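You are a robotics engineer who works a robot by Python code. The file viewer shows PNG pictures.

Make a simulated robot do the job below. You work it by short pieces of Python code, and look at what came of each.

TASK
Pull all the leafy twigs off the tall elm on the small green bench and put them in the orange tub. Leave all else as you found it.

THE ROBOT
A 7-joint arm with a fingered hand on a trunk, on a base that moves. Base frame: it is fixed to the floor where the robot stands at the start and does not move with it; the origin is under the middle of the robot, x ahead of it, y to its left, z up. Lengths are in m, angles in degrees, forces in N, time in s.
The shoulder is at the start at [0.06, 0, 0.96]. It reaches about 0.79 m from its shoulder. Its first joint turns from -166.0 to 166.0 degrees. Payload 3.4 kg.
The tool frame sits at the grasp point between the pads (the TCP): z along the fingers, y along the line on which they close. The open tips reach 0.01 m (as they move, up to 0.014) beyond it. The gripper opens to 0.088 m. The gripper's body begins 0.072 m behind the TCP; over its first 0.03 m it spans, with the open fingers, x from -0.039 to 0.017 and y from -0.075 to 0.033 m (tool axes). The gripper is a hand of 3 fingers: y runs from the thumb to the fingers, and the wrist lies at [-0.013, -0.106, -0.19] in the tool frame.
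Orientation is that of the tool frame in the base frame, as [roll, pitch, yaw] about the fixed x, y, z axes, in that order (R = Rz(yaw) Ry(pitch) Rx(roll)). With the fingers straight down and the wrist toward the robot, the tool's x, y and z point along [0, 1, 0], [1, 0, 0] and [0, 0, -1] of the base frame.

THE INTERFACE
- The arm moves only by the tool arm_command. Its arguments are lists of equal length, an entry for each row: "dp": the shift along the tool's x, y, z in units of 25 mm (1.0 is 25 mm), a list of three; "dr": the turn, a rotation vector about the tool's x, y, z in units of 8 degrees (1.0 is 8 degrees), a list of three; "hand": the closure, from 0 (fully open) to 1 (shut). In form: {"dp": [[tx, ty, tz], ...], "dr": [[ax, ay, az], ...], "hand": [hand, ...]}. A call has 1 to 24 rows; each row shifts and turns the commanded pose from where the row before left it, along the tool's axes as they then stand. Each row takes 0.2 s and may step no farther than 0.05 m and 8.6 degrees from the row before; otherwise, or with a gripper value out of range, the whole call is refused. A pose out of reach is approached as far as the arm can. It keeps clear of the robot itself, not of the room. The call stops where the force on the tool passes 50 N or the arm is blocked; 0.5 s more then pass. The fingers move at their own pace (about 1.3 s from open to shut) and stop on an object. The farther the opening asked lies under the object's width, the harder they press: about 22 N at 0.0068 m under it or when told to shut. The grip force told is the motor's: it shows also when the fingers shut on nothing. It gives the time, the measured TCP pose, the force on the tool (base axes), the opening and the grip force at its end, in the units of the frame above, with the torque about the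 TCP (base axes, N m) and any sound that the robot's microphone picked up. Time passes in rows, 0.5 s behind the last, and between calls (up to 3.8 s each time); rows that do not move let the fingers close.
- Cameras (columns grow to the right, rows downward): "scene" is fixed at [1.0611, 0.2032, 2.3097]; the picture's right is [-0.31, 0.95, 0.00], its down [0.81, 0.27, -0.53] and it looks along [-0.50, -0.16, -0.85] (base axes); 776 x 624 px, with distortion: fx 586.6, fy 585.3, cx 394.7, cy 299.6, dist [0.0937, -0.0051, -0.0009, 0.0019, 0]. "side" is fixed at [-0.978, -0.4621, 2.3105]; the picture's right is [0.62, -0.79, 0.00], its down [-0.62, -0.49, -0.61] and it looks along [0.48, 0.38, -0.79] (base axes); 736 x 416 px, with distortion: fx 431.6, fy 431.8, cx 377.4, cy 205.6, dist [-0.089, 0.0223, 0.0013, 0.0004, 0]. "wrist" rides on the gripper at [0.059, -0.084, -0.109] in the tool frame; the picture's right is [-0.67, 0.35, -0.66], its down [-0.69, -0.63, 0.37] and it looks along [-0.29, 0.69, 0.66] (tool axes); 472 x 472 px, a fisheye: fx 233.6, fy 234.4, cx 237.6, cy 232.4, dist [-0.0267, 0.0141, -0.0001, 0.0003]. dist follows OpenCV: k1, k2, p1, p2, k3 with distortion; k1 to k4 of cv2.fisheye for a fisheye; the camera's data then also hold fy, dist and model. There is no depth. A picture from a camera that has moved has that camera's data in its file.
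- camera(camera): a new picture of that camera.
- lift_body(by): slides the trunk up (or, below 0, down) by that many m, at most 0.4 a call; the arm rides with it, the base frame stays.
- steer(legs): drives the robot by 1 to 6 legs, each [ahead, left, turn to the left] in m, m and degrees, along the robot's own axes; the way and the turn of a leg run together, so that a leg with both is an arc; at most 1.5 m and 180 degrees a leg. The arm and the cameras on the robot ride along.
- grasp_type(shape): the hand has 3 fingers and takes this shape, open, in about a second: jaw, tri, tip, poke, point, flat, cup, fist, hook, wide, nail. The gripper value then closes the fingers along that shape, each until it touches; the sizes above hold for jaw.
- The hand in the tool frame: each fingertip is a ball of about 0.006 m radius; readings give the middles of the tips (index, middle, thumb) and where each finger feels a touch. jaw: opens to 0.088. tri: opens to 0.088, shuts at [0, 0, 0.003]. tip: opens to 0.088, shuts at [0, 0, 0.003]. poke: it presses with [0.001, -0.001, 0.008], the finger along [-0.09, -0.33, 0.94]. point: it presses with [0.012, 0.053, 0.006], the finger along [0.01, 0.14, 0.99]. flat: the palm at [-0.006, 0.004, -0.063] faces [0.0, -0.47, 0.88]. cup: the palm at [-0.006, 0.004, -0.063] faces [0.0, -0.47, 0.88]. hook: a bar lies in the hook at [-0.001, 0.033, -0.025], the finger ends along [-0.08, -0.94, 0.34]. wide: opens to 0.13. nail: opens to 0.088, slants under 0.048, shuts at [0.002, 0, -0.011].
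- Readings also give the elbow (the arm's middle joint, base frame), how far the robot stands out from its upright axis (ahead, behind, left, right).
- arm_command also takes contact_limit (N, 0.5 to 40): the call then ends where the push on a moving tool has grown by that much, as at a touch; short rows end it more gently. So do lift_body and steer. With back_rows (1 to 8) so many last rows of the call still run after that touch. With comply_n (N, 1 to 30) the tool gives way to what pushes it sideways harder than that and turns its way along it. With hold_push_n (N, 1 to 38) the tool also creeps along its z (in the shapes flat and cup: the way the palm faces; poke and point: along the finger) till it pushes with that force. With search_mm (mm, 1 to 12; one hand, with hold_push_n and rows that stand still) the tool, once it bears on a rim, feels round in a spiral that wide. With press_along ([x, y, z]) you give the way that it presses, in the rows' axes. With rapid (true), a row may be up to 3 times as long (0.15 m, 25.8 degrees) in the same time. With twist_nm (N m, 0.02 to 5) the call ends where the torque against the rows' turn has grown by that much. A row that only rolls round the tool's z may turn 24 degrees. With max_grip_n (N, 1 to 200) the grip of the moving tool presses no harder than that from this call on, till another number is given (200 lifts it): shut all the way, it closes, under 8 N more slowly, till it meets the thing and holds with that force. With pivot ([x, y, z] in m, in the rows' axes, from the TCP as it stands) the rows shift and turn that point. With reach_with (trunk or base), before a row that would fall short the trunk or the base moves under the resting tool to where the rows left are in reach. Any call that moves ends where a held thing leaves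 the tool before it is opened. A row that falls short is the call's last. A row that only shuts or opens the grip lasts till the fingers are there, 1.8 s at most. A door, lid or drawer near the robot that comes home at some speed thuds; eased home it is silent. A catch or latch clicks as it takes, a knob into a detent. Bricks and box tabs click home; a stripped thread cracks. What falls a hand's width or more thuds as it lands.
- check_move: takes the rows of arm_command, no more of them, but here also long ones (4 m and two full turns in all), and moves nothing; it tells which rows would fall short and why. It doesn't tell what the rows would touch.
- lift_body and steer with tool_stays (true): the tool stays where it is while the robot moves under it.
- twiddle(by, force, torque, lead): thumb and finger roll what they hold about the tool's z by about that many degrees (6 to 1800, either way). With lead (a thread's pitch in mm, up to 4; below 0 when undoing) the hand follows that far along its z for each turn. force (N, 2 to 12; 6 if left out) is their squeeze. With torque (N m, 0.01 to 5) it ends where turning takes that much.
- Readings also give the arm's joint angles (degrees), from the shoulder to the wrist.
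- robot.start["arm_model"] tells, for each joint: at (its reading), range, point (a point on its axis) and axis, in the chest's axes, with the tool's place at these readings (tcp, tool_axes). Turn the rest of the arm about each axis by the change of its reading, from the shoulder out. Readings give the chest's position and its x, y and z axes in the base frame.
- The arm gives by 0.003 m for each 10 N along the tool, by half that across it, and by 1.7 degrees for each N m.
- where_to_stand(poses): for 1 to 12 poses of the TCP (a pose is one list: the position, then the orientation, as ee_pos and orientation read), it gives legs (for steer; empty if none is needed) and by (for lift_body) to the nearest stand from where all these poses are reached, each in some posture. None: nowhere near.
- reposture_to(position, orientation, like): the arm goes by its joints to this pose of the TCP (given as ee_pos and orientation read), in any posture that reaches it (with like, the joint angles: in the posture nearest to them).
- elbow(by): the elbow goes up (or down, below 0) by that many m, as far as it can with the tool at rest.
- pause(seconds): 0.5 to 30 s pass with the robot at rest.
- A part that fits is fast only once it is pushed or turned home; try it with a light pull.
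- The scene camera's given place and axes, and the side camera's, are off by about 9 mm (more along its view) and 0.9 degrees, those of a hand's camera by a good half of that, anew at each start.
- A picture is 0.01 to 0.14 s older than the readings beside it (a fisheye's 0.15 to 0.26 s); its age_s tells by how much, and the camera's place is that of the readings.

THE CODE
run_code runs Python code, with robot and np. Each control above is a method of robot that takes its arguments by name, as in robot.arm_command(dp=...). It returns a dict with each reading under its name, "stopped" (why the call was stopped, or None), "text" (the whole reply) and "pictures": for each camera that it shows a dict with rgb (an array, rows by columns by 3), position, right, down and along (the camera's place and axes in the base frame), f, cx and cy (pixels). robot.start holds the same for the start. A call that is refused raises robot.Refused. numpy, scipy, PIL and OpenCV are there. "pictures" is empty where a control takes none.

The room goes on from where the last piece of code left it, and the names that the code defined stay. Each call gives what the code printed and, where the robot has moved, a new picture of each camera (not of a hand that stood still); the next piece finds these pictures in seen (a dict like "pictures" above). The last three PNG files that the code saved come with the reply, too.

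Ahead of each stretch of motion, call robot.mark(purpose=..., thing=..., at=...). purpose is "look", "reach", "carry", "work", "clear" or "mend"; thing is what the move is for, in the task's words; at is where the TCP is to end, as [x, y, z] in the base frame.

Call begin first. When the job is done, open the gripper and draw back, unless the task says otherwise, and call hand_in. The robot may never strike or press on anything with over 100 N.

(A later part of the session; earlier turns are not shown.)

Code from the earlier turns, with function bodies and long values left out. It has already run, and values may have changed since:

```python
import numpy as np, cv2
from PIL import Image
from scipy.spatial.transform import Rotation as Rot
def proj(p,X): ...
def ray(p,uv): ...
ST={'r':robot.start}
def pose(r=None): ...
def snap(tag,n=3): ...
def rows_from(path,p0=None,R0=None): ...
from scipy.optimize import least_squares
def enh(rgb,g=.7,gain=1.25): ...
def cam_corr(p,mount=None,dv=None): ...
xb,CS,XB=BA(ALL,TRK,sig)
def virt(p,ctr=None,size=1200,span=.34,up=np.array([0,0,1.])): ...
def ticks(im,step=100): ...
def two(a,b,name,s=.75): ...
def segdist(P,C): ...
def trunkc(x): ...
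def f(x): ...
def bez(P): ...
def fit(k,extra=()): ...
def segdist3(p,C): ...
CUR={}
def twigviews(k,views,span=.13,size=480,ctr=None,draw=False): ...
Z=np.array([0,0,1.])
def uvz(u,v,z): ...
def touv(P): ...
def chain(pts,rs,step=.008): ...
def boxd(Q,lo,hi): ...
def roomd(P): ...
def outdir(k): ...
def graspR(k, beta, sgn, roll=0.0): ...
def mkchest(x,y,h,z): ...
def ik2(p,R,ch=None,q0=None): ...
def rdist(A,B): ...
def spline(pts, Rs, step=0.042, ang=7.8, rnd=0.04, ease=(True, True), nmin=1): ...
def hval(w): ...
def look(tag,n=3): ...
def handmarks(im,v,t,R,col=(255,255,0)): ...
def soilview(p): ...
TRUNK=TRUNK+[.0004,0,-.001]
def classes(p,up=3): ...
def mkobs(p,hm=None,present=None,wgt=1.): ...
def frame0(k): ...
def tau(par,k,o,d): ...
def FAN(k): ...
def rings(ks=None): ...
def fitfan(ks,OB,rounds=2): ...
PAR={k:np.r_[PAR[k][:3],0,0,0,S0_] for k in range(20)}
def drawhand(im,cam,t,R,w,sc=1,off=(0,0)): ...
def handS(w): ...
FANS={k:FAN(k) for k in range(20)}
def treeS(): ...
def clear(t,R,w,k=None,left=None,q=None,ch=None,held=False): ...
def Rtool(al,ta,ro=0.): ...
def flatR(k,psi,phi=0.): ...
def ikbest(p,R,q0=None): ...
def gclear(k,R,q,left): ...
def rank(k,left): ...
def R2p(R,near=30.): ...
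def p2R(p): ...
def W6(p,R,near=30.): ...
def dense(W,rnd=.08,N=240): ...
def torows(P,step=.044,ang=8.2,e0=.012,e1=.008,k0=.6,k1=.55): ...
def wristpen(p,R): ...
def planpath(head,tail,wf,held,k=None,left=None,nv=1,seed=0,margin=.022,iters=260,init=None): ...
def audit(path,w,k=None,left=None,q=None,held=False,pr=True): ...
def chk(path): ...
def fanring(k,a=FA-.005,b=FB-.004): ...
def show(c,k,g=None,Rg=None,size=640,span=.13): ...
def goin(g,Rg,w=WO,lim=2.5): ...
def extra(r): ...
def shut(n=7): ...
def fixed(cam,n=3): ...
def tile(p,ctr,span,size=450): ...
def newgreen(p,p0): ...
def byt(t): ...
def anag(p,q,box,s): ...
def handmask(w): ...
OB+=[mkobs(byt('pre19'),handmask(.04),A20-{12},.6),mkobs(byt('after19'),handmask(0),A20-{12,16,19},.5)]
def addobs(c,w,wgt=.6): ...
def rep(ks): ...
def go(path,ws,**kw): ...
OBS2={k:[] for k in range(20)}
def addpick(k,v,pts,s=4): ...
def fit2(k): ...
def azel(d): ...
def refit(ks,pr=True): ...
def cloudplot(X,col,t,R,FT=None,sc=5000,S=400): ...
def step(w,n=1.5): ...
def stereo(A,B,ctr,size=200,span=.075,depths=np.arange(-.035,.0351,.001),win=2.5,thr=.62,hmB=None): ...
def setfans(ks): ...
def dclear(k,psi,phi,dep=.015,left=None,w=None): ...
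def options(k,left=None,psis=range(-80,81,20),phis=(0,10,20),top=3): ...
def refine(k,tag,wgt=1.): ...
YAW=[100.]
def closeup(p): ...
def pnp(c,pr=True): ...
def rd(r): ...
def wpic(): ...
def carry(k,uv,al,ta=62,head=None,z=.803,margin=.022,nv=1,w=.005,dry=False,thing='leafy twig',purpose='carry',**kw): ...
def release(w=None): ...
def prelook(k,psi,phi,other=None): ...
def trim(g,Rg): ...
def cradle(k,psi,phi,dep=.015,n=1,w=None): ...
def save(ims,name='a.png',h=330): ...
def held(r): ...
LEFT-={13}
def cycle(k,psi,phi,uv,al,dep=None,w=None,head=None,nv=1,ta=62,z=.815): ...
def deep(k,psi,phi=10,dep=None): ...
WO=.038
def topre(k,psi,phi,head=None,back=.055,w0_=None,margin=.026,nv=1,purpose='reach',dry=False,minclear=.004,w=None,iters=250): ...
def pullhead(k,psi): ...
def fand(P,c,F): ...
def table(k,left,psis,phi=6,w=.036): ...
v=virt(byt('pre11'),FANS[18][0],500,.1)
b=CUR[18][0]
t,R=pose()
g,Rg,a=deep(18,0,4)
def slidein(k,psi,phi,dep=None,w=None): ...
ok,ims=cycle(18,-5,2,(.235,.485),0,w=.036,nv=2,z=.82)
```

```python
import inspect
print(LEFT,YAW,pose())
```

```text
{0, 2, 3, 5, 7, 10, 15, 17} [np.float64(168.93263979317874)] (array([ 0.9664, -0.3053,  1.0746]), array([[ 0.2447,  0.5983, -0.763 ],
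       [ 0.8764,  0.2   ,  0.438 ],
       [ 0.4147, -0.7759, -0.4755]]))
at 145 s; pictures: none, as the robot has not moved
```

```python
ok,ims=cycle(15,-45,6,(.20,.475),150,w=.036,head=pullhead(15,-45),z=.82)
print(ok,LEFT); save(ims,h=450)
```

```text
own gap 0.007
rows 6 clear wood/leaf/room [0.018 0.006 0.186] at [5 5 5] ikerr 0.0001 jump 2 margin 34 [ -19.   11.    5.  110.  -31.   75. -102.]
go: t 146.3 None err mm [-0.6 -0.5 -0.6] deg 0.3 w 0.0333 grip 0.1 q [ -19.   12.    5.  110.  -31.   75. -102.] [] {}
tool err [-0.8  0.   0.6]
trim None
t 147.6 w 0.0131 grip 1.3 F [0.08, 0.16, -0.09] [10.0, 11.0, -16.0] {'touch': [[4.3, 4.9, 2.8], None, [0.3, -11.0, 0.7]], 'heard': 'pop'} None
t 148.1 w 0.013 grip 0.8 F [0.29, 0.37, -0.35] [10.0, 11.0, -16.0] {'touch': [[3.8, 4.4, 3.3], None, [0.4, -11.2, 1.2]]} None
rows 15 clear wood/leaf/room [0.027 0.02  0.036] at [ 0  0 14] ikerr 0.0002 jump 6 margin 34 [-30.  62.  15.  67.  -6.  51. -79.]
go: t 152.0 None err mm [ 1.1  0.6 -1.2] deg 0.2 w 0.0127 grip 0.5 q [-30.  62.  14.  67.  -4.  51. -80.] [] {'touch': [[0.0034, 0.0051, 0.0025], None, [0.0005, -0.0112, 0.002]]}
t 153.4 w 0.0319 grip 0.1 F [-0.17, -0.31, 0.14] [22.0, 23.0, -24.0] {} None
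True {0, 2, 3, 5, 7, 10, 17}
at 153 s; pictures: scene, wrist, side, a.png
```

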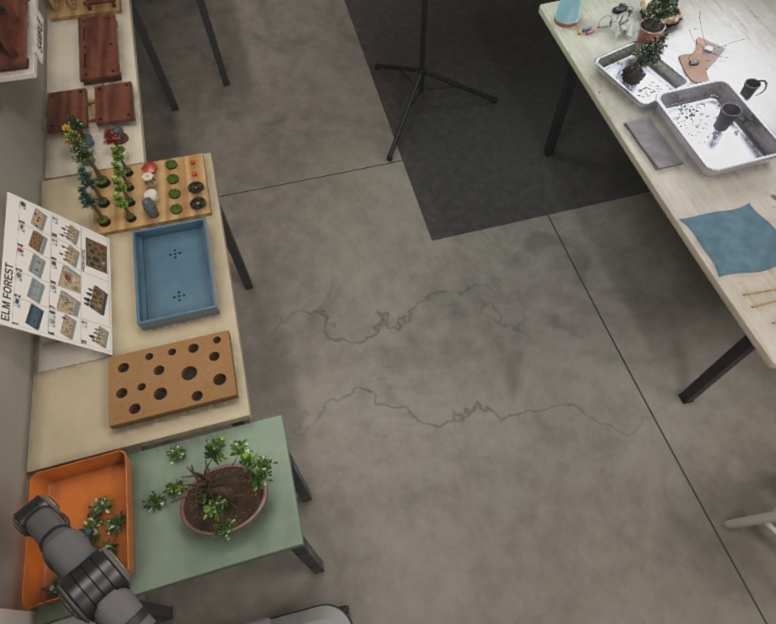

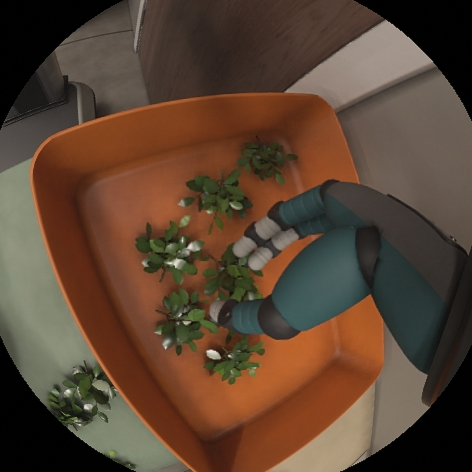

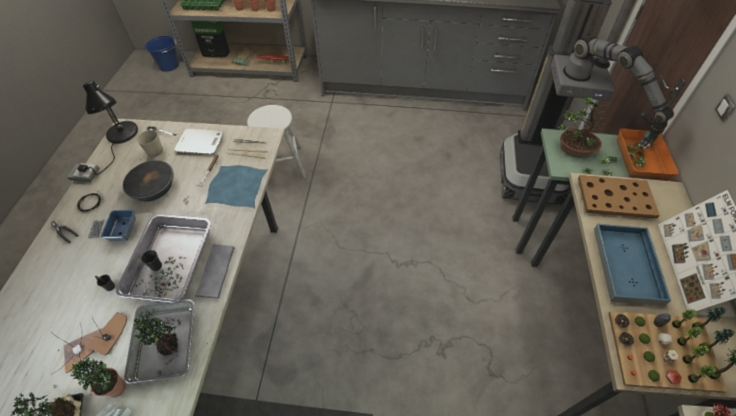

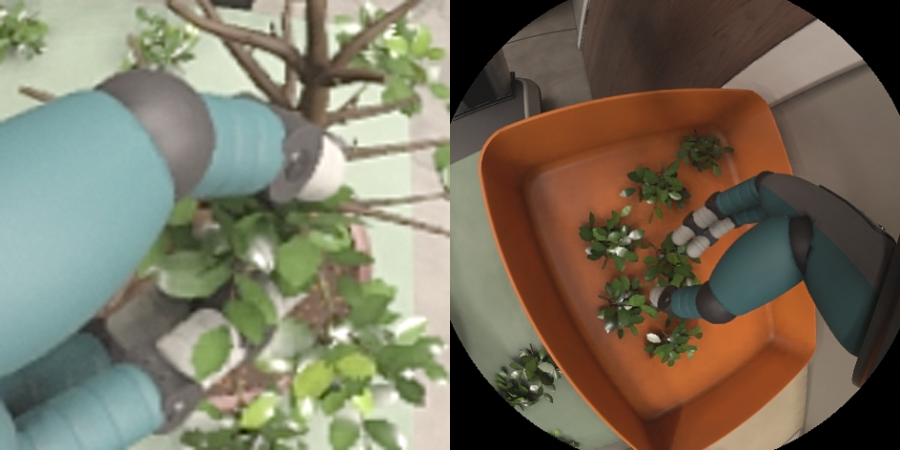

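```python
table(10,LEFT,range(-75,91,15))
r=topre(10,60,6,head=[Z*.065],w0_=.034,w=.036,nv=2,iters=300)
if r:
    im=prelook(10,60,6,['pre15']); Image.fromarray(im).save('a.png')
```

```text
10 left [2, 10, 17]  -75:(37,39,138 m9 y161) -60:(38,40,141 m0 y176) 15:(27,47,147 m0 y-116) 30:(27,48,146 m8 y-102) 45:(27,48,144 m18 y-89) 60:(29,38,141 m28 y-75) 75:(31,20,139 m20 y-61) 90:(31,2,136 m10 y-46)
rows 31 clear wood/leaf/room [0.026 0.015 0.051] at [18 27  0] ikerr 0.0001 jump 6 margin 27 [ 11.  23. -29. 107.  38.  87.  51.]
go: t 161.3 None err mm [ 3.6  1.4 -0.4] deg 0.5 w 0.0347 grip 0.1 q [ 13.  23. -27. 108.  37.  87.  51.] [] {}
refined 10 moved mm [-0.   0.5 -0.4] axis [51. 15.] rot [-1. -1. -2.]
clear (array([0.0292, 0.0372, 0.1405]), np.float64(27.855626100807633))
at 161 s; pictures: scene, wrist, side, a.png
```

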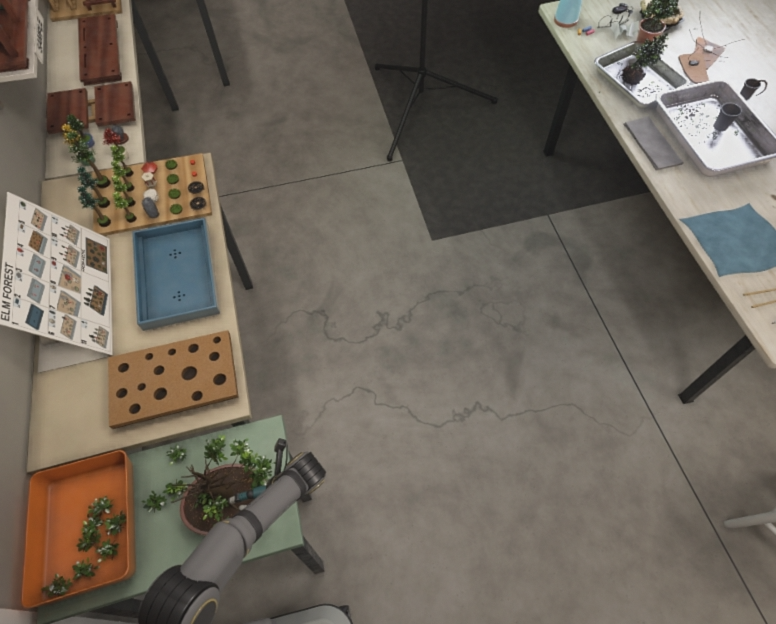

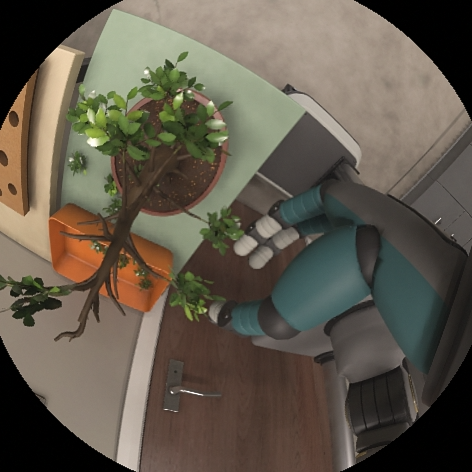

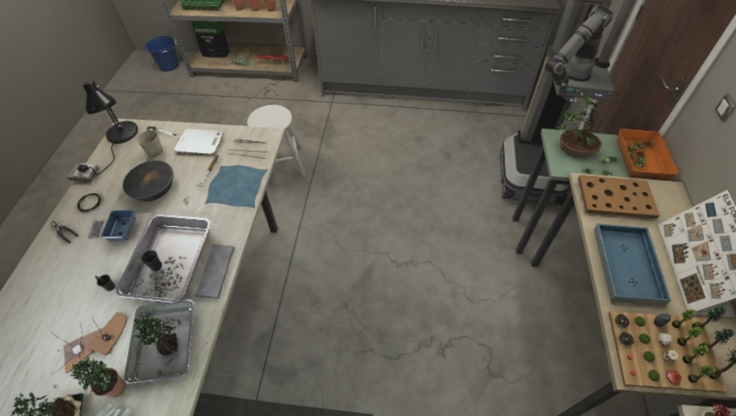

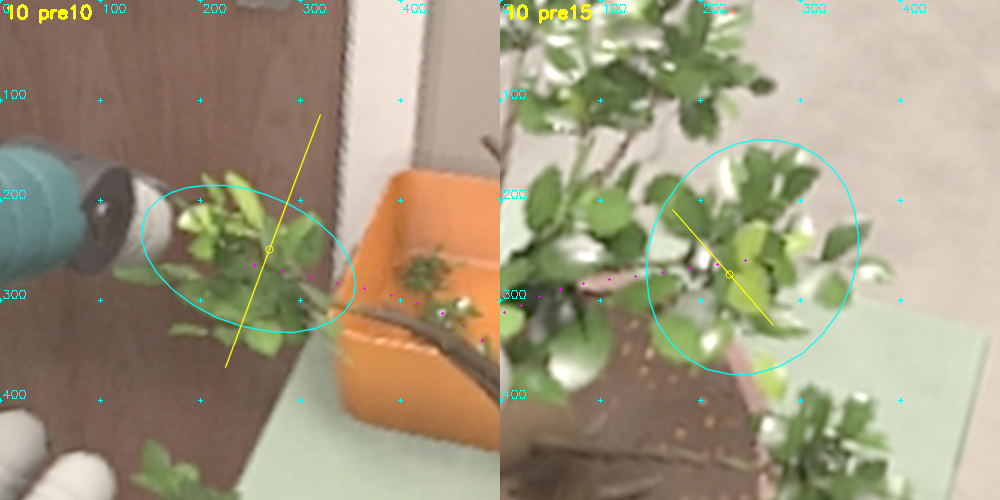

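```python
for al in (-60,-30,0,30):
    for uv in ((.24,.46),(.2,.45),(.17,.45)):
        b=ikbest(uvz(uv[0],uv[1],.822),Rtool(al,62)); print(al,uv,b and round(b[1]), b and np.round(clear(uvz(uv[0],uv[1],.822),Rtool(al,62),.034,10,q=b[0],held=True),3))
```

```text
-60 (0.24, 0.46) 34 [0.1   0.1   0.008]
-60 (0.2, 0.45) 40 [ 0.1    0.1   -0.002]
-60 (0.17, 0.45) 43 [ 0.1    0.1   -0.002]
-30 (0.24, 0.46) 56 [0.1   0.1   0.007]
-30 (0.2, 0.45) 64 [ 0.1    0.1   -0.003]
-30 (0.17, 0.45) 61 [ 0.1    0.1   -0.003]
0 (0.24, 0.46) 55 [0.1  0.1  0.02]
0 (0.2, 0.45) 64 [0.1  0.1  0.01]
0 (0.17, 0.45) 61 [0.1  0.1  0.01]
30 (0.24, 0.46) 56 [0.1   0.1   0.027]
30 (0.2, 0.45) 65 [0.1   0.1   0.026]
30 (0.17, 0.45) 60 [0.1   0.1   0.026]
at 161 s; pictures: none, as the robot has not moved
```

```python
ok,ims=cycle(10,60,6,(.25,.455),10,w=.036,head=pullhead(10,60),z=.82,nv=2)
print(ok,LEFT); save(ims,h=450)
```

```text
own gap 0.007
rows 6 clear wood/leaf/room [0.03  0.037 0.141] at [5 1 5] ikerr 0.0001 jump 2 margin 29 [  7.  20. -24. 112.  40.  82.  56.]
go: t 162.8 None err mm [-4.2 -0.2 -0.8] deg 0.3 w 0.0347 grip 0.1 q [  7.  20. -24. 112.  40.  81.  56.] [] {}
tool err [ 4.1  0.1 -1.3]
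trim [-2.9 -0.1  0. ]
t 163.6 w 0.0179 grip 0.1 F None [12.0, 16.0, -16.0] {} None
t 164.3 w 0.0088 grip 1.0 F [-0.04, 0.2, 0.16] [10.0, 12.0, -14.0] {'touch': [[3.4, 6.5, 2.6], None, [-1.4, -9.1, 2.8]], 'heard': 'pop'} None
rows 18 clear wood/leaf/room [0.023 0.029 0.023] at [ 7  5 17] ikerr 0.0001 jump 12 margin 7 [-47.  47.  -7.  95.  -4.  34.  66.]
go: t 168.9 None err mm [ 3.3 -0.7 -0.8] deg 0.4 w 0.0119 grip 1.1 q [-49.  47. -10.  95.  -1.  34.  64.] [] {'touch': [[0.0039, 0.0057, 0.0022], None, [-0.0001, -0.0087, 0.0018]]}
t 170.4 w 0.0336 grip 0.1 F [-0.1, -0.19, -0.14] [23.0, 23.0, -23.0] {} None
True {0, 2, 3, 5, 7, 17}
at 170 s; pictures: scene, wrist, side, a.png
```

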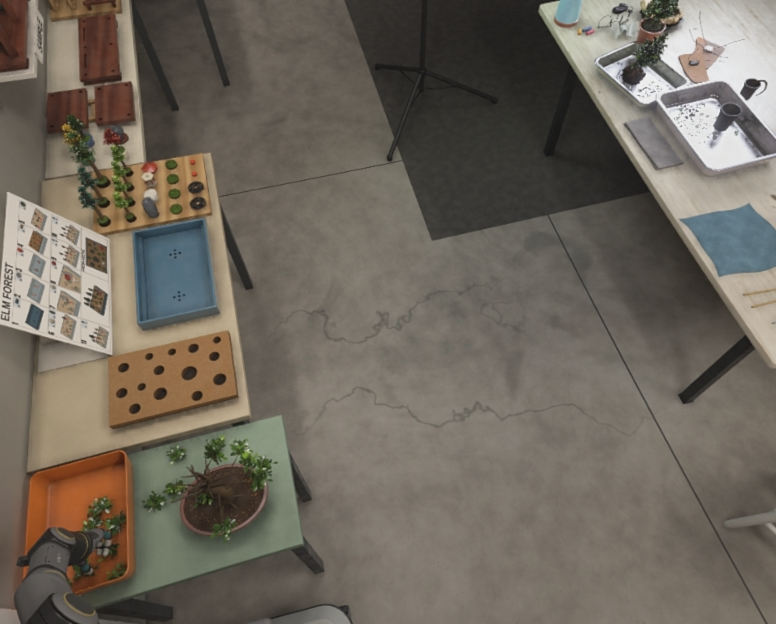

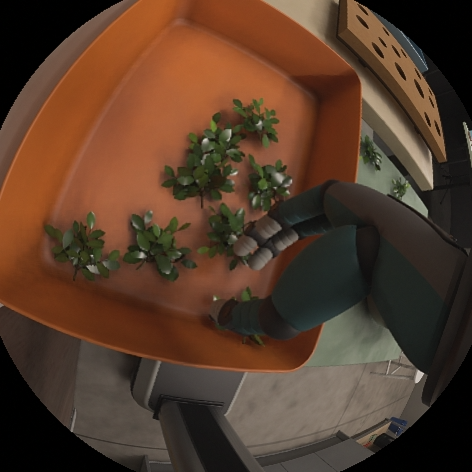

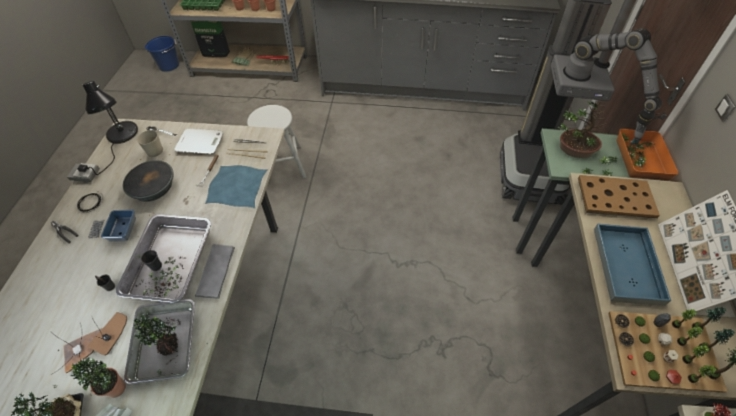

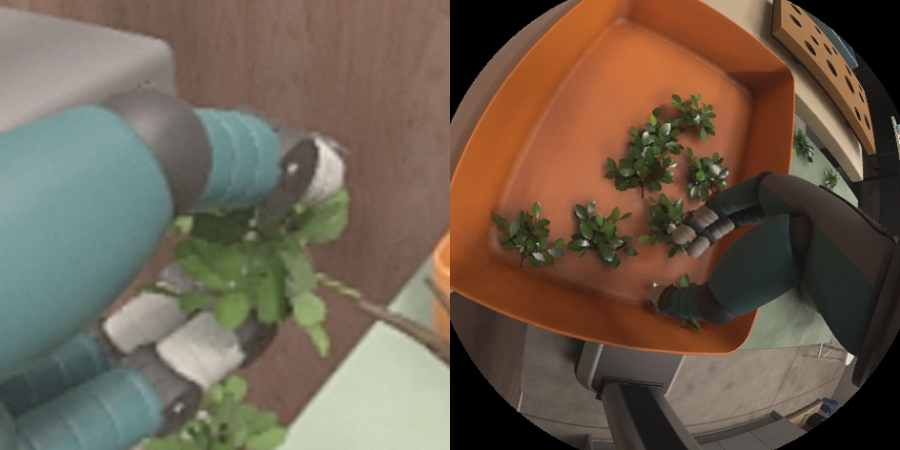

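```python
for k in (2,17,3,0,5,7):
    print('centre',touv(FANS[k][0]).round(3),azel(FANS[k][1][:,0])); table(k,LEFT,range(-90,91,15))
```

```text
centre [0.292 0.146 0.926] [40.  7.]
2 left [2, 17]  -90:(29,78,45 m16 y133) -75:(46,77,50 m6 y147) 45:(57,55,55 m1 y-96) 60:(57,36,52 m11 y-82) 75:(48,18,48 m21 y-67) 90:(28,0,44 m30 y-52)
centre [0.172 0.117 1.074] [163.  40.]
17 left [2, 17]  -90:(25,34,194 m1 y-91) -75:(23,38,199 m14 y-77) -60:(21,42,204 m26 y-65) -45:(19,46,206 m37 y-53) -30:(18,49,207 m42 y-42) -15:(18,51,208 m30 y-30) 0:(19,52,209 m15 y-20)
centre [0.128 0.088 0.936] [174.  12.]
3 left [2, 17]  -90:(12,-20,52 m36 y-91) -75:(25,-13,54 m50 y-76) -60:(36,-3,57 m42 y-62) -45:(43,8,61 m26 y-47)
centre [0.179 0.041 0.921] [134.  11.]
0 left [2, 17]  -90:(31,0,35 m2 y-130) -75:(36,1,38 m13 y-115) -60:(38,2,42 m27 y-100) -45:(39,4,46 m39 y-85) -30:(38,6,48 m46 y-71) -15:(36,7,49 m33 y-57) 0:(34,8,50 m18 y-43)
centre [0.217 0.051 0.963] [110.   5.]
5 left [2, 17]  -45:(32,-6,84 m12 y-113) -30:(31,-4,86 m26 y-98) -15:(30,-2,87 m38 y-83) 0:(30,0,88 m32 y-69) 15:(30,0,87 m21 y-54) 30:(30,-4,86 m8 y-40)
centre [0.179 0.063 0.989] [137.   7.]
7 left [2, 17]  -75:(12,-17,105 m12 y-114) -60:(18,-15,106 m26 y-100) -45:(23,-11,108 m39 y-85) -30:(24,-8,109 m36 y-70) -15:(23,-6,110 m23 y-56) 0:(22,-2,111 m7 y-42)
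at 170 s; pictures: none, as the robot has not moved
```

```python
r=topre(2,68,7,head=[Z*.065],w0_=.034,w=.036,nv=2,iters=300)
if r:
    im=prelook(2,68,7,['pre10']); Image.fromarray(im).save('a.png')
```

```text
rows 16 clear wood/leaf/room [0.032 0.016 0.017] at [ 7 12  0] ikerr 0.0001 jump 12 margin 10 [ 13.  36. -32. 118.  53.  77.  25.]
go: t 174.9 None err mm [-2.9 -0.4 -0.7] deg 0.7 w 0.0358 grip 0.1 q [ 14.  36. -30. 117.  52.  76.  26.] [] {}
refined 2 moved mm [-0.2  0.5 -1. ] axis [42.  7.] rot [-3. -0.  1.]
clear (array([0.0544, 0.0269, 0.0495]), np.float64(17.564503032596583))
at 175 s; pictures: scene, wrist, side, a.png
```

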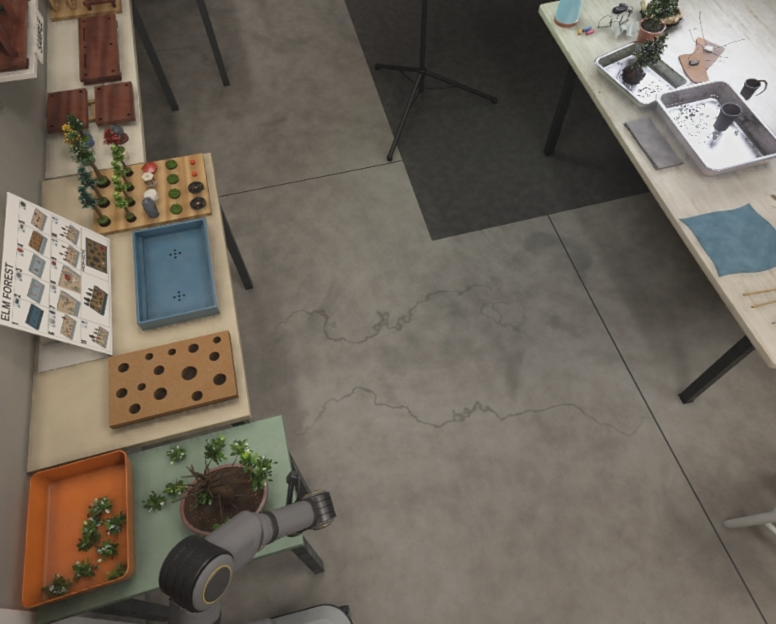

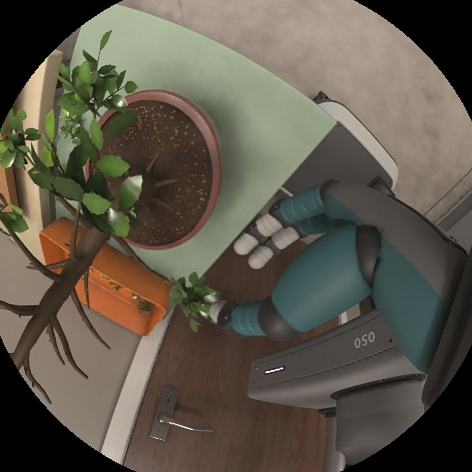

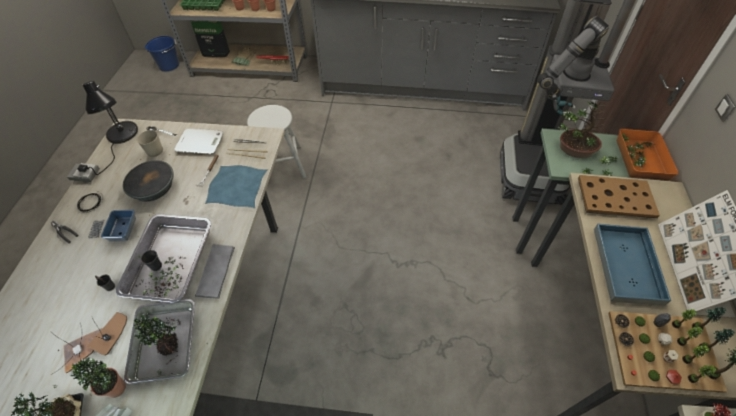

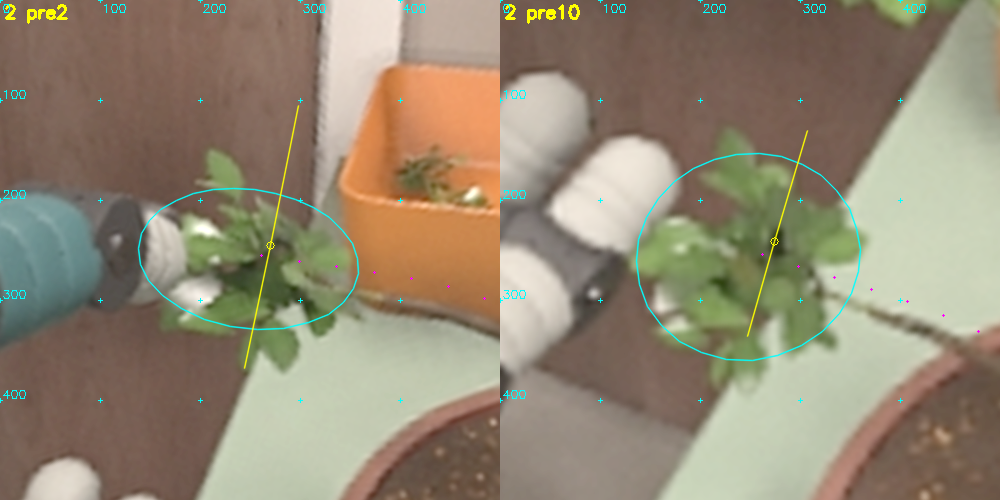

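```python
ims=[]
for tg in ('pre2','pre10'):
    c=byt(tg); v=virt(c,uvz(.2,.15,.96),800,.30); im=enh(v['rgb'],.62,1.35).copy()
    for k in CUR:
        for u in proj(v,CUR[k][::2]): cv2.circle(im,(int(u[0]),int(u[1])),1,(255,0,255),-1)
    for u in proj(v,TRUNK): cv2.circle(im,(int(u[0]),int(u[1])),1,(0,255,255),-1)
    ims.append(im)
Image.fromarray(np.hstack(ims)).save('a.png')
```

```text
at 175 s; pictures: a.png
```

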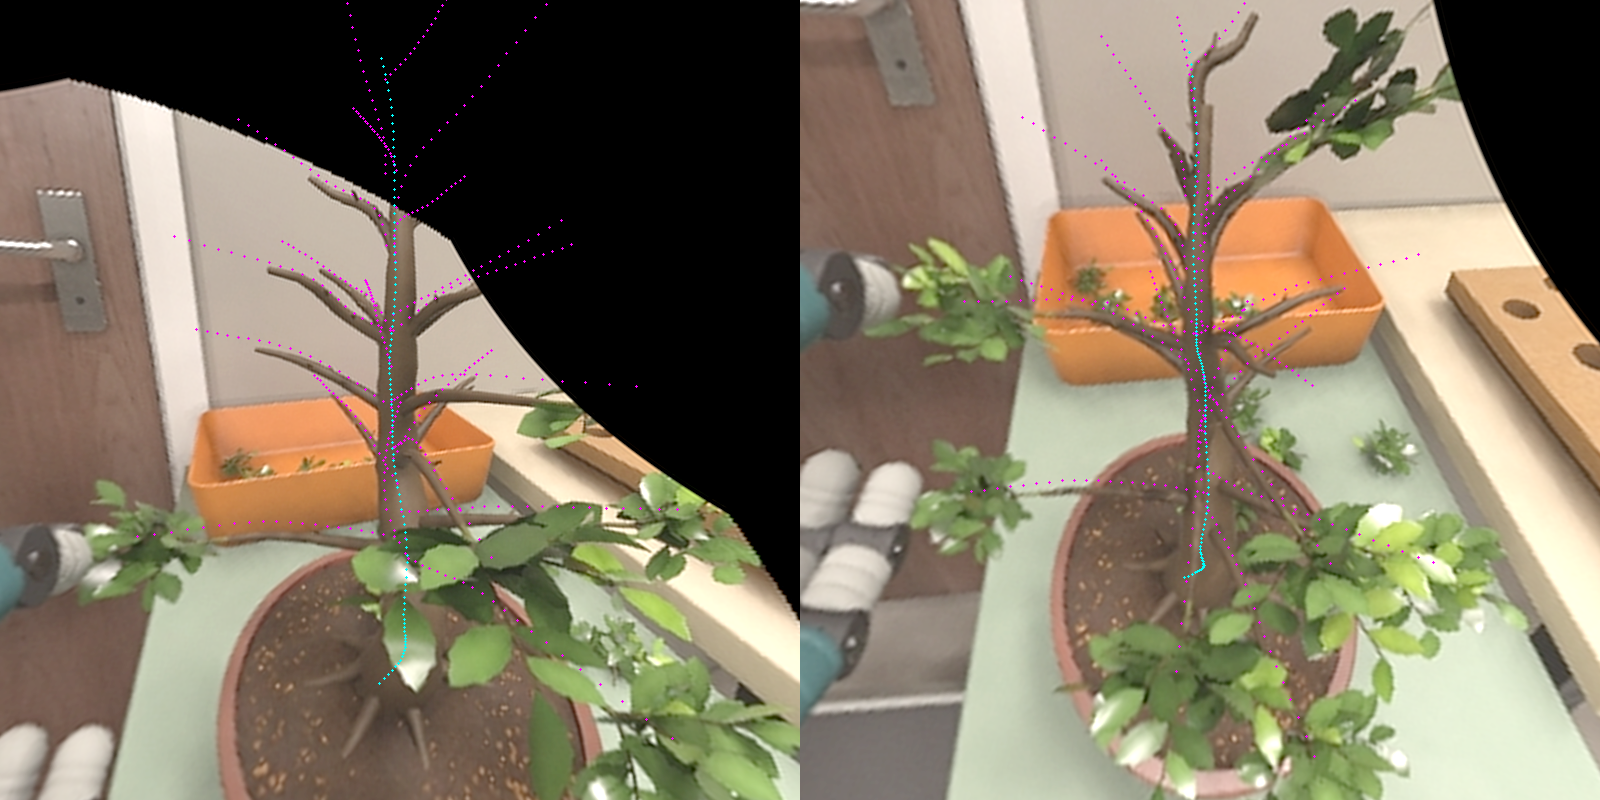

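```python
c=byt('pre2'); v=virt(c,uvz(.2,.15,.96),800,.30)
for k in CUR:
    u=proj(v,CUR[k]); print(k,u[0].round(),u[20].round(),u[-1].round(), 'len %.3f'%np.linalg.norm(np.diff(CUR[k],axis=0),axis=1).sum())
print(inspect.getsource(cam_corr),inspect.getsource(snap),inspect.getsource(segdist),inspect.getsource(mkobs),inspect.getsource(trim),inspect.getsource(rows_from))
print(c['position'],pose(),ST['r']['chest position'],ST['r']['robot x, y, heading'])
```

```text
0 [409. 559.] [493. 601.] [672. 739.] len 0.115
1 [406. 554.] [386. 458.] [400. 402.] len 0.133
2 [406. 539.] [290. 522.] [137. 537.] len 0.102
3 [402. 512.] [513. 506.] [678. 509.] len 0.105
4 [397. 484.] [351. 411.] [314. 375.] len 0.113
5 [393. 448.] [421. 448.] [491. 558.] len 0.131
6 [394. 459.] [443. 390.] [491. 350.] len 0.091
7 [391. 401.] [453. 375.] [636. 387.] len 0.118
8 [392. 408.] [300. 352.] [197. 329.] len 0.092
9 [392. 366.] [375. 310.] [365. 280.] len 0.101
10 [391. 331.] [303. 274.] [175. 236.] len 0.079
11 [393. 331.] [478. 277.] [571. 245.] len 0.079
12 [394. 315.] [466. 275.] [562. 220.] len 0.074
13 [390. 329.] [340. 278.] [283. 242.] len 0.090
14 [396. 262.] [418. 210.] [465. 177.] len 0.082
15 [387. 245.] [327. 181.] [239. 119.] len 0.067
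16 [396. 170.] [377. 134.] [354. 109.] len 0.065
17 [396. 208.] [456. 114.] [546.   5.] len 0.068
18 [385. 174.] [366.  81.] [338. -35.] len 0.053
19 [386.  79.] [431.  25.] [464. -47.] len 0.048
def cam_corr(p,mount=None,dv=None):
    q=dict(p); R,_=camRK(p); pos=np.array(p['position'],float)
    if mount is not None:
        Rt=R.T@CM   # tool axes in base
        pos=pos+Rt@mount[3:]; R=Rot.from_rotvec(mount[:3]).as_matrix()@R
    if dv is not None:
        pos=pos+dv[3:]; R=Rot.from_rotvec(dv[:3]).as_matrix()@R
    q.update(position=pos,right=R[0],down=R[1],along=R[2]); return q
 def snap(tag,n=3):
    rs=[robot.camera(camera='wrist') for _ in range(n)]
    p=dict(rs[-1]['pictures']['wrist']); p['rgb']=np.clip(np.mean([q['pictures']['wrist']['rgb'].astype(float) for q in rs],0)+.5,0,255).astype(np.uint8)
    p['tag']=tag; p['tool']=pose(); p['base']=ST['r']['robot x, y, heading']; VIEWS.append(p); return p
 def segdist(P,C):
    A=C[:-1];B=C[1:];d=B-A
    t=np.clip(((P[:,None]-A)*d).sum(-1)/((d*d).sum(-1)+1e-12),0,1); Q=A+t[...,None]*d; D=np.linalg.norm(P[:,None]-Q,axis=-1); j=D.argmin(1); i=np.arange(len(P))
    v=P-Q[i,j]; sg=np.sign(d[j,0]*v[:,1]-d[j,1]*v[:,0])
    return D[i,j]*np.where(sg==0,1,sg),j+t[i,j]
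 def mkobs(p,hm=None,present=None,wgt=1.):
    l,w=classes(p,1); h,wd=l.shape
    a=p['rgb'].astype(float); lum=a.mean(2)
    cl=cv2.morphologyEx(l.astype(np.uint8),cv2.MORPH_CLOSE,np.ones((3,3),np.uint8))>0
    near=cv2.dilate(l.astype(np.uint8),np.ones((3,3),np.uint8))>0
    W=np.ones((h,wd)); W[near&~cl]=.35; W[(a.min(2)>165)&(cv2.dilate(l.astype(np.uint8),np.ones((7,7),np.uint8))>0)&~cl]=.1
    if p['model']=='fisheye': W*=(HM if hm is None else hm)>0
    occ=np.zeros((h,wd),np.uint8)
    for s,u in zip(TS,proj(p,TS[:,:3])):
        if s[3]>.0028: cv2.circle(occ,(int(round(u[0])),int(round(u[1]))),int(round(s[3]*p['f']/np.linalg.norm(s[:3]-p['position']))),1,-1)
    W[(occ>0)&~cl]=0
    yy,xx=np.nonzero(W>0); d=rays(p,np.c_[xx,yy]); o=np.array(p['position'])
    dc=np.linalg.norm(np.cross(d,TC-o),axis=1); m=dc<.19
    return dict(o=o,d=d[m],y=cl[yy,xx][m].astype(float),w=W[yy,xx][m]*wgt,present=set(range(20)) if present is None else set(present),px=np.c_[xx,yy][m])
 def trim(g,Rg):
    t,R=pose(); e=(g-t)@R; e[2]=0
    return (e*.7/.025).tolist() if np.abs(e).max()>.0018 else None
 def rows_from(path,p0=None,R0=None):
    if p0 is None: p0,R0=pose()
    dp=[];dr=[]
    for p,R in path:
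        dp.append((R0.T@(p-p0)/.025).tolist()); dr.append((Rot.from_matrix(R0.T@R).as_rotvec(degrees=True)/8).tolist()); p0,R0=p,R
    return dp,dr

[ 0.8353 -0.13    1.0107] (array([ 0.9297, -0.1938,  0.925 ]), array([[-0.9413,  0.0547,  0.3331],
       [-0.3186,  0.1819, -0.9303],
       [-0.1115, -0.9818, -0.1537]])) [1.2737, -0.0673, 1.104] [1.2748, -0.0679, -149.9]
at 175 s; pictures: none, as the robot has not moved
```

```python
def align(c,v,picks,sr=.7,st=.003,pr=True):
    # picks: {k: pts in v}; k='T' trunk.  returns dv
    obs=[]
    for k,pts in picks.items():
        for u in pts:
            o,d=ray(v,u); obs.append((k,d))
    o=np.array(c['position'])
    def f(x):
        Rm=Rot.from_rotvec(x[:3]).as_matrix(); v2=dict(v); v2['position']=o+x[3:]
        for a in ('right','down','along'): v2[a]=Rm@v[a]
        r=[segdist(np.array(p,float),proj(v2,TRUNK if k=='T' else CUR[k]))[0]/2.5 for k,p in picks.items()]
        return np.concatenate(r+[x[:3]/np.radians(sr),x[3:]/st])
    s=least_squares(f,np.zeros(6),x_scale=[.01]*3+[.003]*3,loss='soft_l1')
    if pr: print('rot deg',np.degrees(s.x[:3]).round(2),'t mm',(s.x[3:]*1000).round(1),'res px',(s.fun[:-6]*2.5).round(0))
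    return s.x
c=byt('pre2'); v=virt(c,uvz(.2,.15,.96),800,.30)
dv2=align(c,v,{2:[(215,541),(270,536),(320,538),(370,543)],8:[(256,349),(300,362),(340,382),(372,398)],10:[(267,270),(300,277),(340,312),(372,333)],15:[(309,180),(340,196),(365,208)],7:[(425,398),(470,397),(520,400),(550,403)],3:[(430,519),(480,519)],'T':[(397,230),(399,300),(398,400),(399,500)]})
c=byt('pre10'); v=virt(c,uvz(.2,.15,.96),800,.30)
dv10=align(c,v,{2:[(1040-800,492),(1100-800,488),(1160-800,493)],10:[(1060-800,313),(1100-800,316),(1140-800,335),(1175-800,358)],15:[(1105-800,180),(1140-800,202),(1175-800,228)],11:[(1340-800,290),(1300-800,299),(1250-800,322)],19:[(1254-800,15),(1240-800,46),(1210-800,60)],'T':[(1197-800,100),(1198-800,270),(1203-800,400)]})
for tg,dv in (('pre2',dv2),('pre10',dv10)):
    c=byt(tg); o=np.array(c['position']); X=FANS[2][0]; Xl=o+Rot.from_rotvec(dv[:3]).inv().apply(X-o-dv[3:]); print(tg,'model fan seen at offset',((Xl-X)*1000).round(1))
ims=[show(cam_corr(byt(tg),None,dv),2,None,None,500,.1) for tg,dv in (('pre2',dv2),('pre10',dv10))]
Image.fromarray(np.hstack(ims)).save('a.png')
```

```text
rot deg [0.47 0.42 0.13] t mm [ 2.  -3.5  5.5] res px [-1. -2. -0.  0. -0. -1. -1.  3.  5.  7. -1.  1. -3.  1.  1.  1.  5.  2.  1. -4. -2. -2. -0.  4. -1.]
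rot deg [-0.22  0.4   0.17] t mm [ 2.2 -2.1  3.1] res px [  1.   2.   1.  -1.  -2.  -7. -17.   1.   2.   4.   1.  -0.   1.  -1.   6.  -8.  -1.   2.  -3.]
pre2 model fan seen at offset [-1.5  2.5 -3.8]
pre10 model fan seen at offset [-1.2  2.4 -2.5]
at 175 s; pictures: a.png
```

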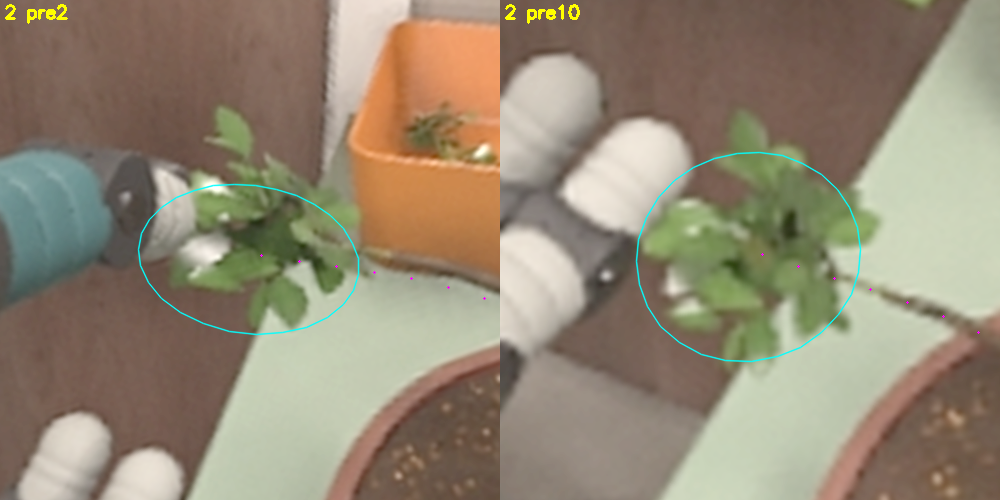

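```python
def localfit(k,obs,sp=.004,others=True):
    loc=[]
    for ob in obs:
        m=np.linalg.norm(np.cross(ob['d'],PAR[k][:3]-ob['o']),axis=1)<.042
        rest=sum(tau(PAR[j],j,ob['o'],ob['d'][m]) for j in ob['present'] if j!=k)+np.zeros(m.sum())
        loc.append((ob['o'],ob['d'][m],ob['y'][m],np.sqrt(ob['w'][m]),rest))
    p0=PAR[k].copy()
    def f(x):
        par=np.r_[x,p0[3:]]
        return np.concatenate([(1-np.exp(-(tau(par,k,o,d)+rest))-y)*w/1.5 for o,d,y,w,rest in loc]+[(x-p0[:3])/sp])
    return least_squares(f,p0[:3],x_scale=.003).x
for obs in ([OB[-1]],[OB[-2]],OB[-2:],OB[:-2]):
    x=localfit(2,obs); print(len(obs),((x-PAR[2][:3])*1000).round(1),'tool',((x-PAR[2][:3])@pose()[1]*1000).round(1))
```

```text
1 [-1.8 -1.2 -5.2] tool [2.7 4.8 1.4]
1 [-2.5  0.5 -0.4] tool [ 2.2  0.3 -1.3]
2 [-1.  -1.3 -5. ] tool [1.9 4.6 1.6]
25 [ 0.7 -0.4  1.4] tool [-0.6 -1.4  0.4]
at 175 s; pictures: none, as the robot has not moved
```

```python
FANS[2]=(FANS[2][0]+np.array([-.001,-.001,-.004]),FANS[2][1])
ok,ims=cycle(2,68,7,(.22,.49),15,w=.036,head=pullhead(2,68),z=.822,nv=2)
print(ok,LEFT); save(ims,h=450)
```

```text
own gap 0.007
rows 6 clear wood/leaf/room [0.051 0.023 0.046] at [5 5 5] ikerr 0.0002 jump 2 margin 25 [  8.  33. -26. 122.  56.  71.  29.]
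go: t 176.5 None err mm [-0.  -0.6  1.6] deg 0.4 w 0.0358 grip 0.2 q [  7.  33. -27. 122.  57.  72.  29.] [] {}
tool err [-0.  -1.7  0.3]
trim None
t 178.1 w 0.0125 grip 1.3 F [-0.01, 0.08, 0.1] [9.0, 11.0, -16.0] {'touch': [[3.3, 4.2, 2.2], [-10.0, 6.3, 1.9], [-2.0, -11.3, 2.0]], 'heard': 'pop'} None
t 178.6 w 0.0124 grip 0.5 F [-0.12, 0.09, 0.6] [11.0, 12.0, -16.0] {'touch': [None, [-9.9, 6.3, 1.3], [-2.0, -11.2, 2.7]]} None
rows 19 clear wood/leaf/room [0.027 0.03  0.02 ] at [ 6  0 16] ikerr 0.0002 jump 12 margin 6 [-56.  56. -20.  80.  13.  42.  51.]
go: t 183.4 None err mm [-0.2  2.1 -0.1] deg 0.2 w 0.0121 grip 0.7 q [-56.  56. -21.  80.  14.  42.  50.] [] {'touch': [None, [-0.01, 0.0066, 0.0023], [-0.0018, -0.0105, 0.0017]]}
t 184.8 w 0.0331 grip 0.1 F [0.25, -0.03, 0.0] [23.0, 23.0, -24.0] {} None
True {0, 3, 5, 7, 17}
at 185 s; pictures: scene, wrist, side, a.png
```

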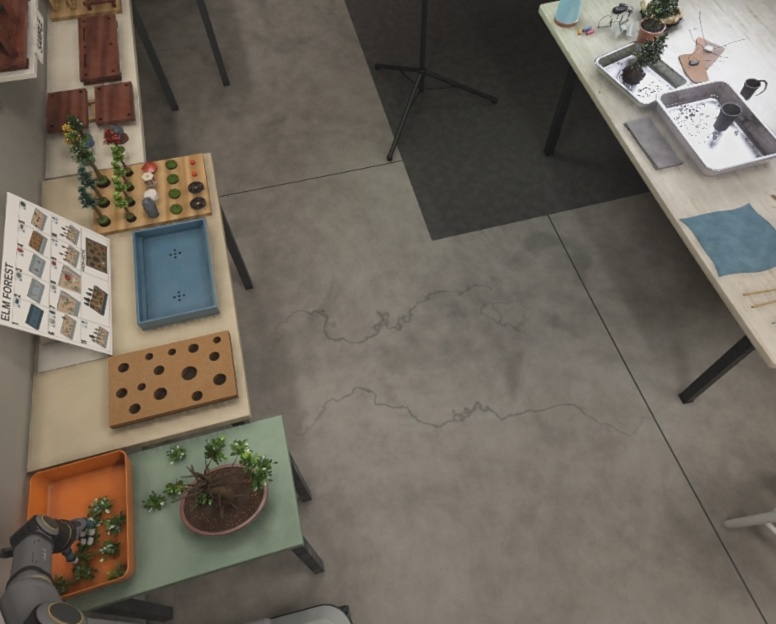

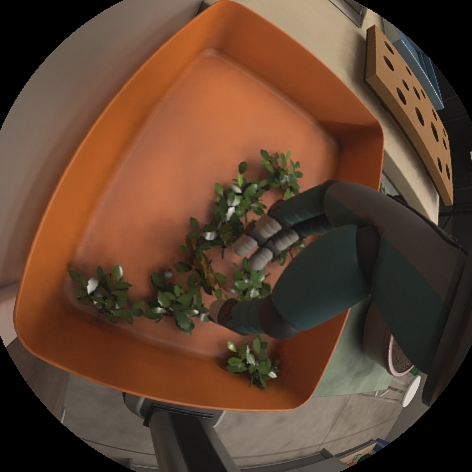

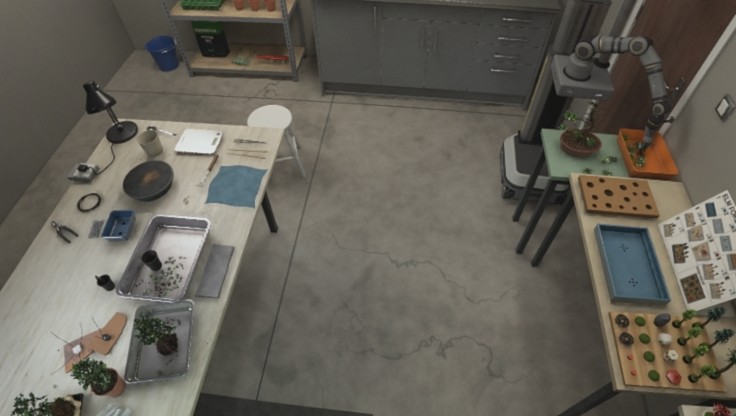

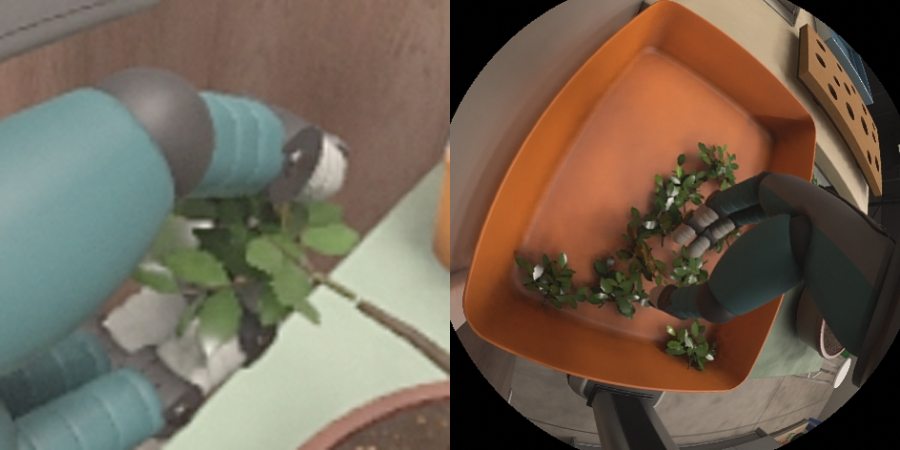

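```python
r=topre(17,-30,7,head=[Z*.065],w0_=.034,w=.036,nv=2,iters=300)
if r:
    im=prelook(17,-30,7,['pre10','pre15']); Image.fromarray(im).save('a.png')
    for obs in ([OB[-1]],OB[:-1]):
        x=localfit(17,obs); print(len(obs),((x-PAR[17][:3])*1000).round(1),'tool',((x-PAR[17][:3])@pose()[1]*1000).round(1))
```

```text
rows 17 clear wood/leaf/room [0.027 0.014 0.021] at [10 13  0] ikerr 0.0002 jump 11 margin 38 [-20.  25. -55.  88.  39.  76.  31.]
go: t 188.7 None err mm [1.8 2.2 1.3] deg 0.5 w 0.0349 grip 0.0 q [-20.  23. -55.  89.  38.  75.  32.] [] {}
refined 17 moved mm [ 0.4  0.2 -0.4] axis [166.  36.] rot [ 3. -6. 15.]
clear (array([0.0191, 0.0494, 0.2067]), np.float64(38.67986506444155))
1 [-3.7 -1.2  2.4] tool [ 3.9  0.4 -2.2]
27 [ 0.5 -0.1  0.1] tool [-0.2 -0.4  0.2]
at 189 s; pictures: scene, wrist, side, a.png
```

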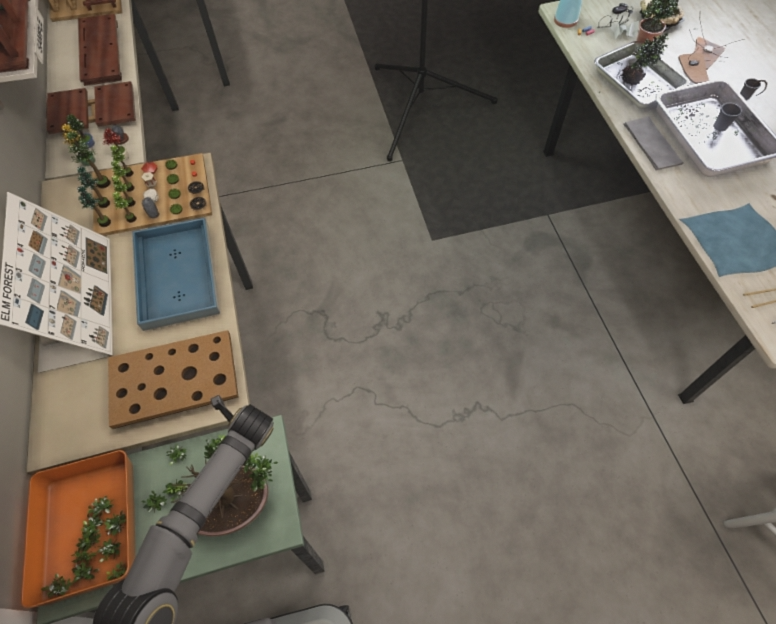

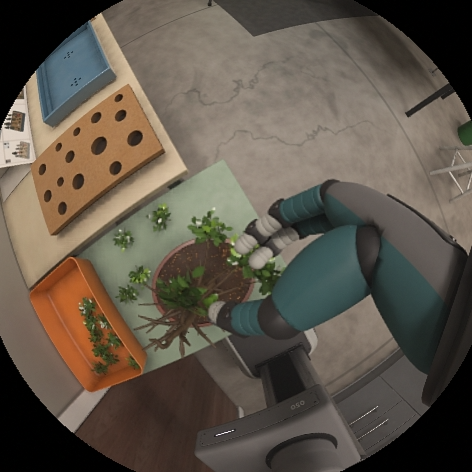

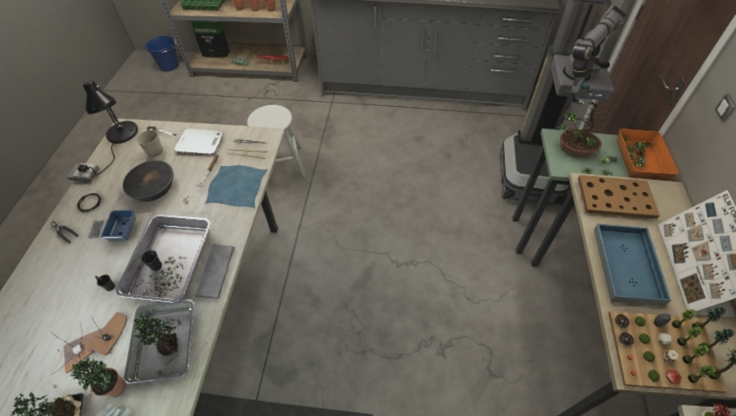

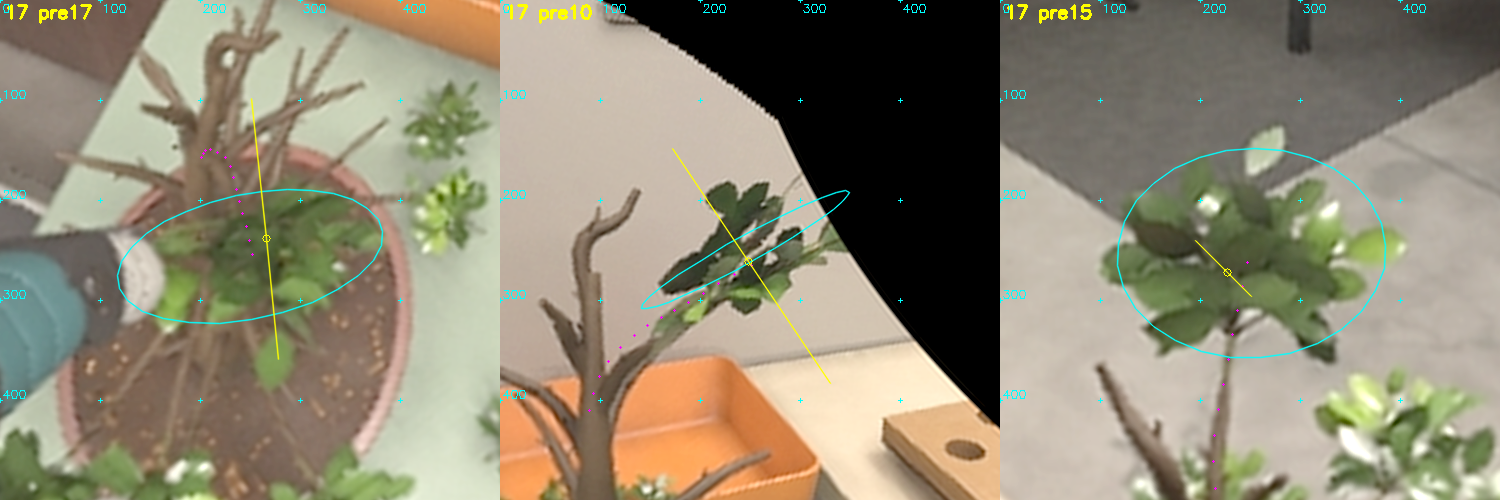

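```python
FANS[17]=(FANS[17][0]+pose()[1]@np.array([.002,.0003,-.001]),FANS[17][1])
ok,ims=cycle(17,-30,7,(.17,.49),15,w=.036,head=pullhead(17,-30),z=.824,nv=2)
print(ok,LEFT); save(ims,h=450)
```

```text
own gap 0.007
rows 6 clear wood/leaf/room [0.021 0.051 0.208] at [5 5 5] ikerr 0.0001 jump 3 margin 35 [-23.  25. -52.  93.  40.  74.  32.]
go: t 190.3 None err mm [ 1.1 -0.1 -0.6] deg 0.5 w 0.0349 grip 0.0 q [-23.  25. -51.  92.  40.  74.  32.] [] {}
tool err [-0.8 -0.3  0.9]
trim None
t 191.6 w 0.0104 grip 0.8 F [-0.18, 0.24, 0.02] [12.0, 10.0, -16.0] {'touch': [[5.1, 7.0, 3.3], [-9.0, 6.0, 4.3], [0.9, -10.1, 3.3]]} None
t 192.1 w 0.0108 grip 0.9 F [-0.1, 0.29, -0.2] [12.0, 10.0, -15.0] {'touch': [[4.8, 7.0, 3.0], [-9.4, 6.2, 4.8], [0.1, -10.7, 3.4]]} None
rows 17 clear wood/leaf/room [0.023 0.06  0.02 ] at [ 4  0 14] ikerr 0.0001 jump 10 margin 37 [-57.  67. -33.  64.  29.  51.  41.]
go: t 195.9 None err mm [ 0.3  1.2 -2.4] deg 0.3 w 0.01 grip 0.7 q [-56.  67. -33.  64.  29.  51.  41.] ['pop'] {'touch': [[0.0059, 0.0074, 0.0032], [-0.008, 0.0064, 0.0031], [0.0001, -0.0088, 0.0028]]}
t 197.3 w 0.0348 grip 0.1 F [0.13, 0.13, -0.29] [22.0, 23.0, -24.0] {} None
True {0, 3, 5, 7}
at 197 s; pictures: scene, wrist, side, a.png
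```

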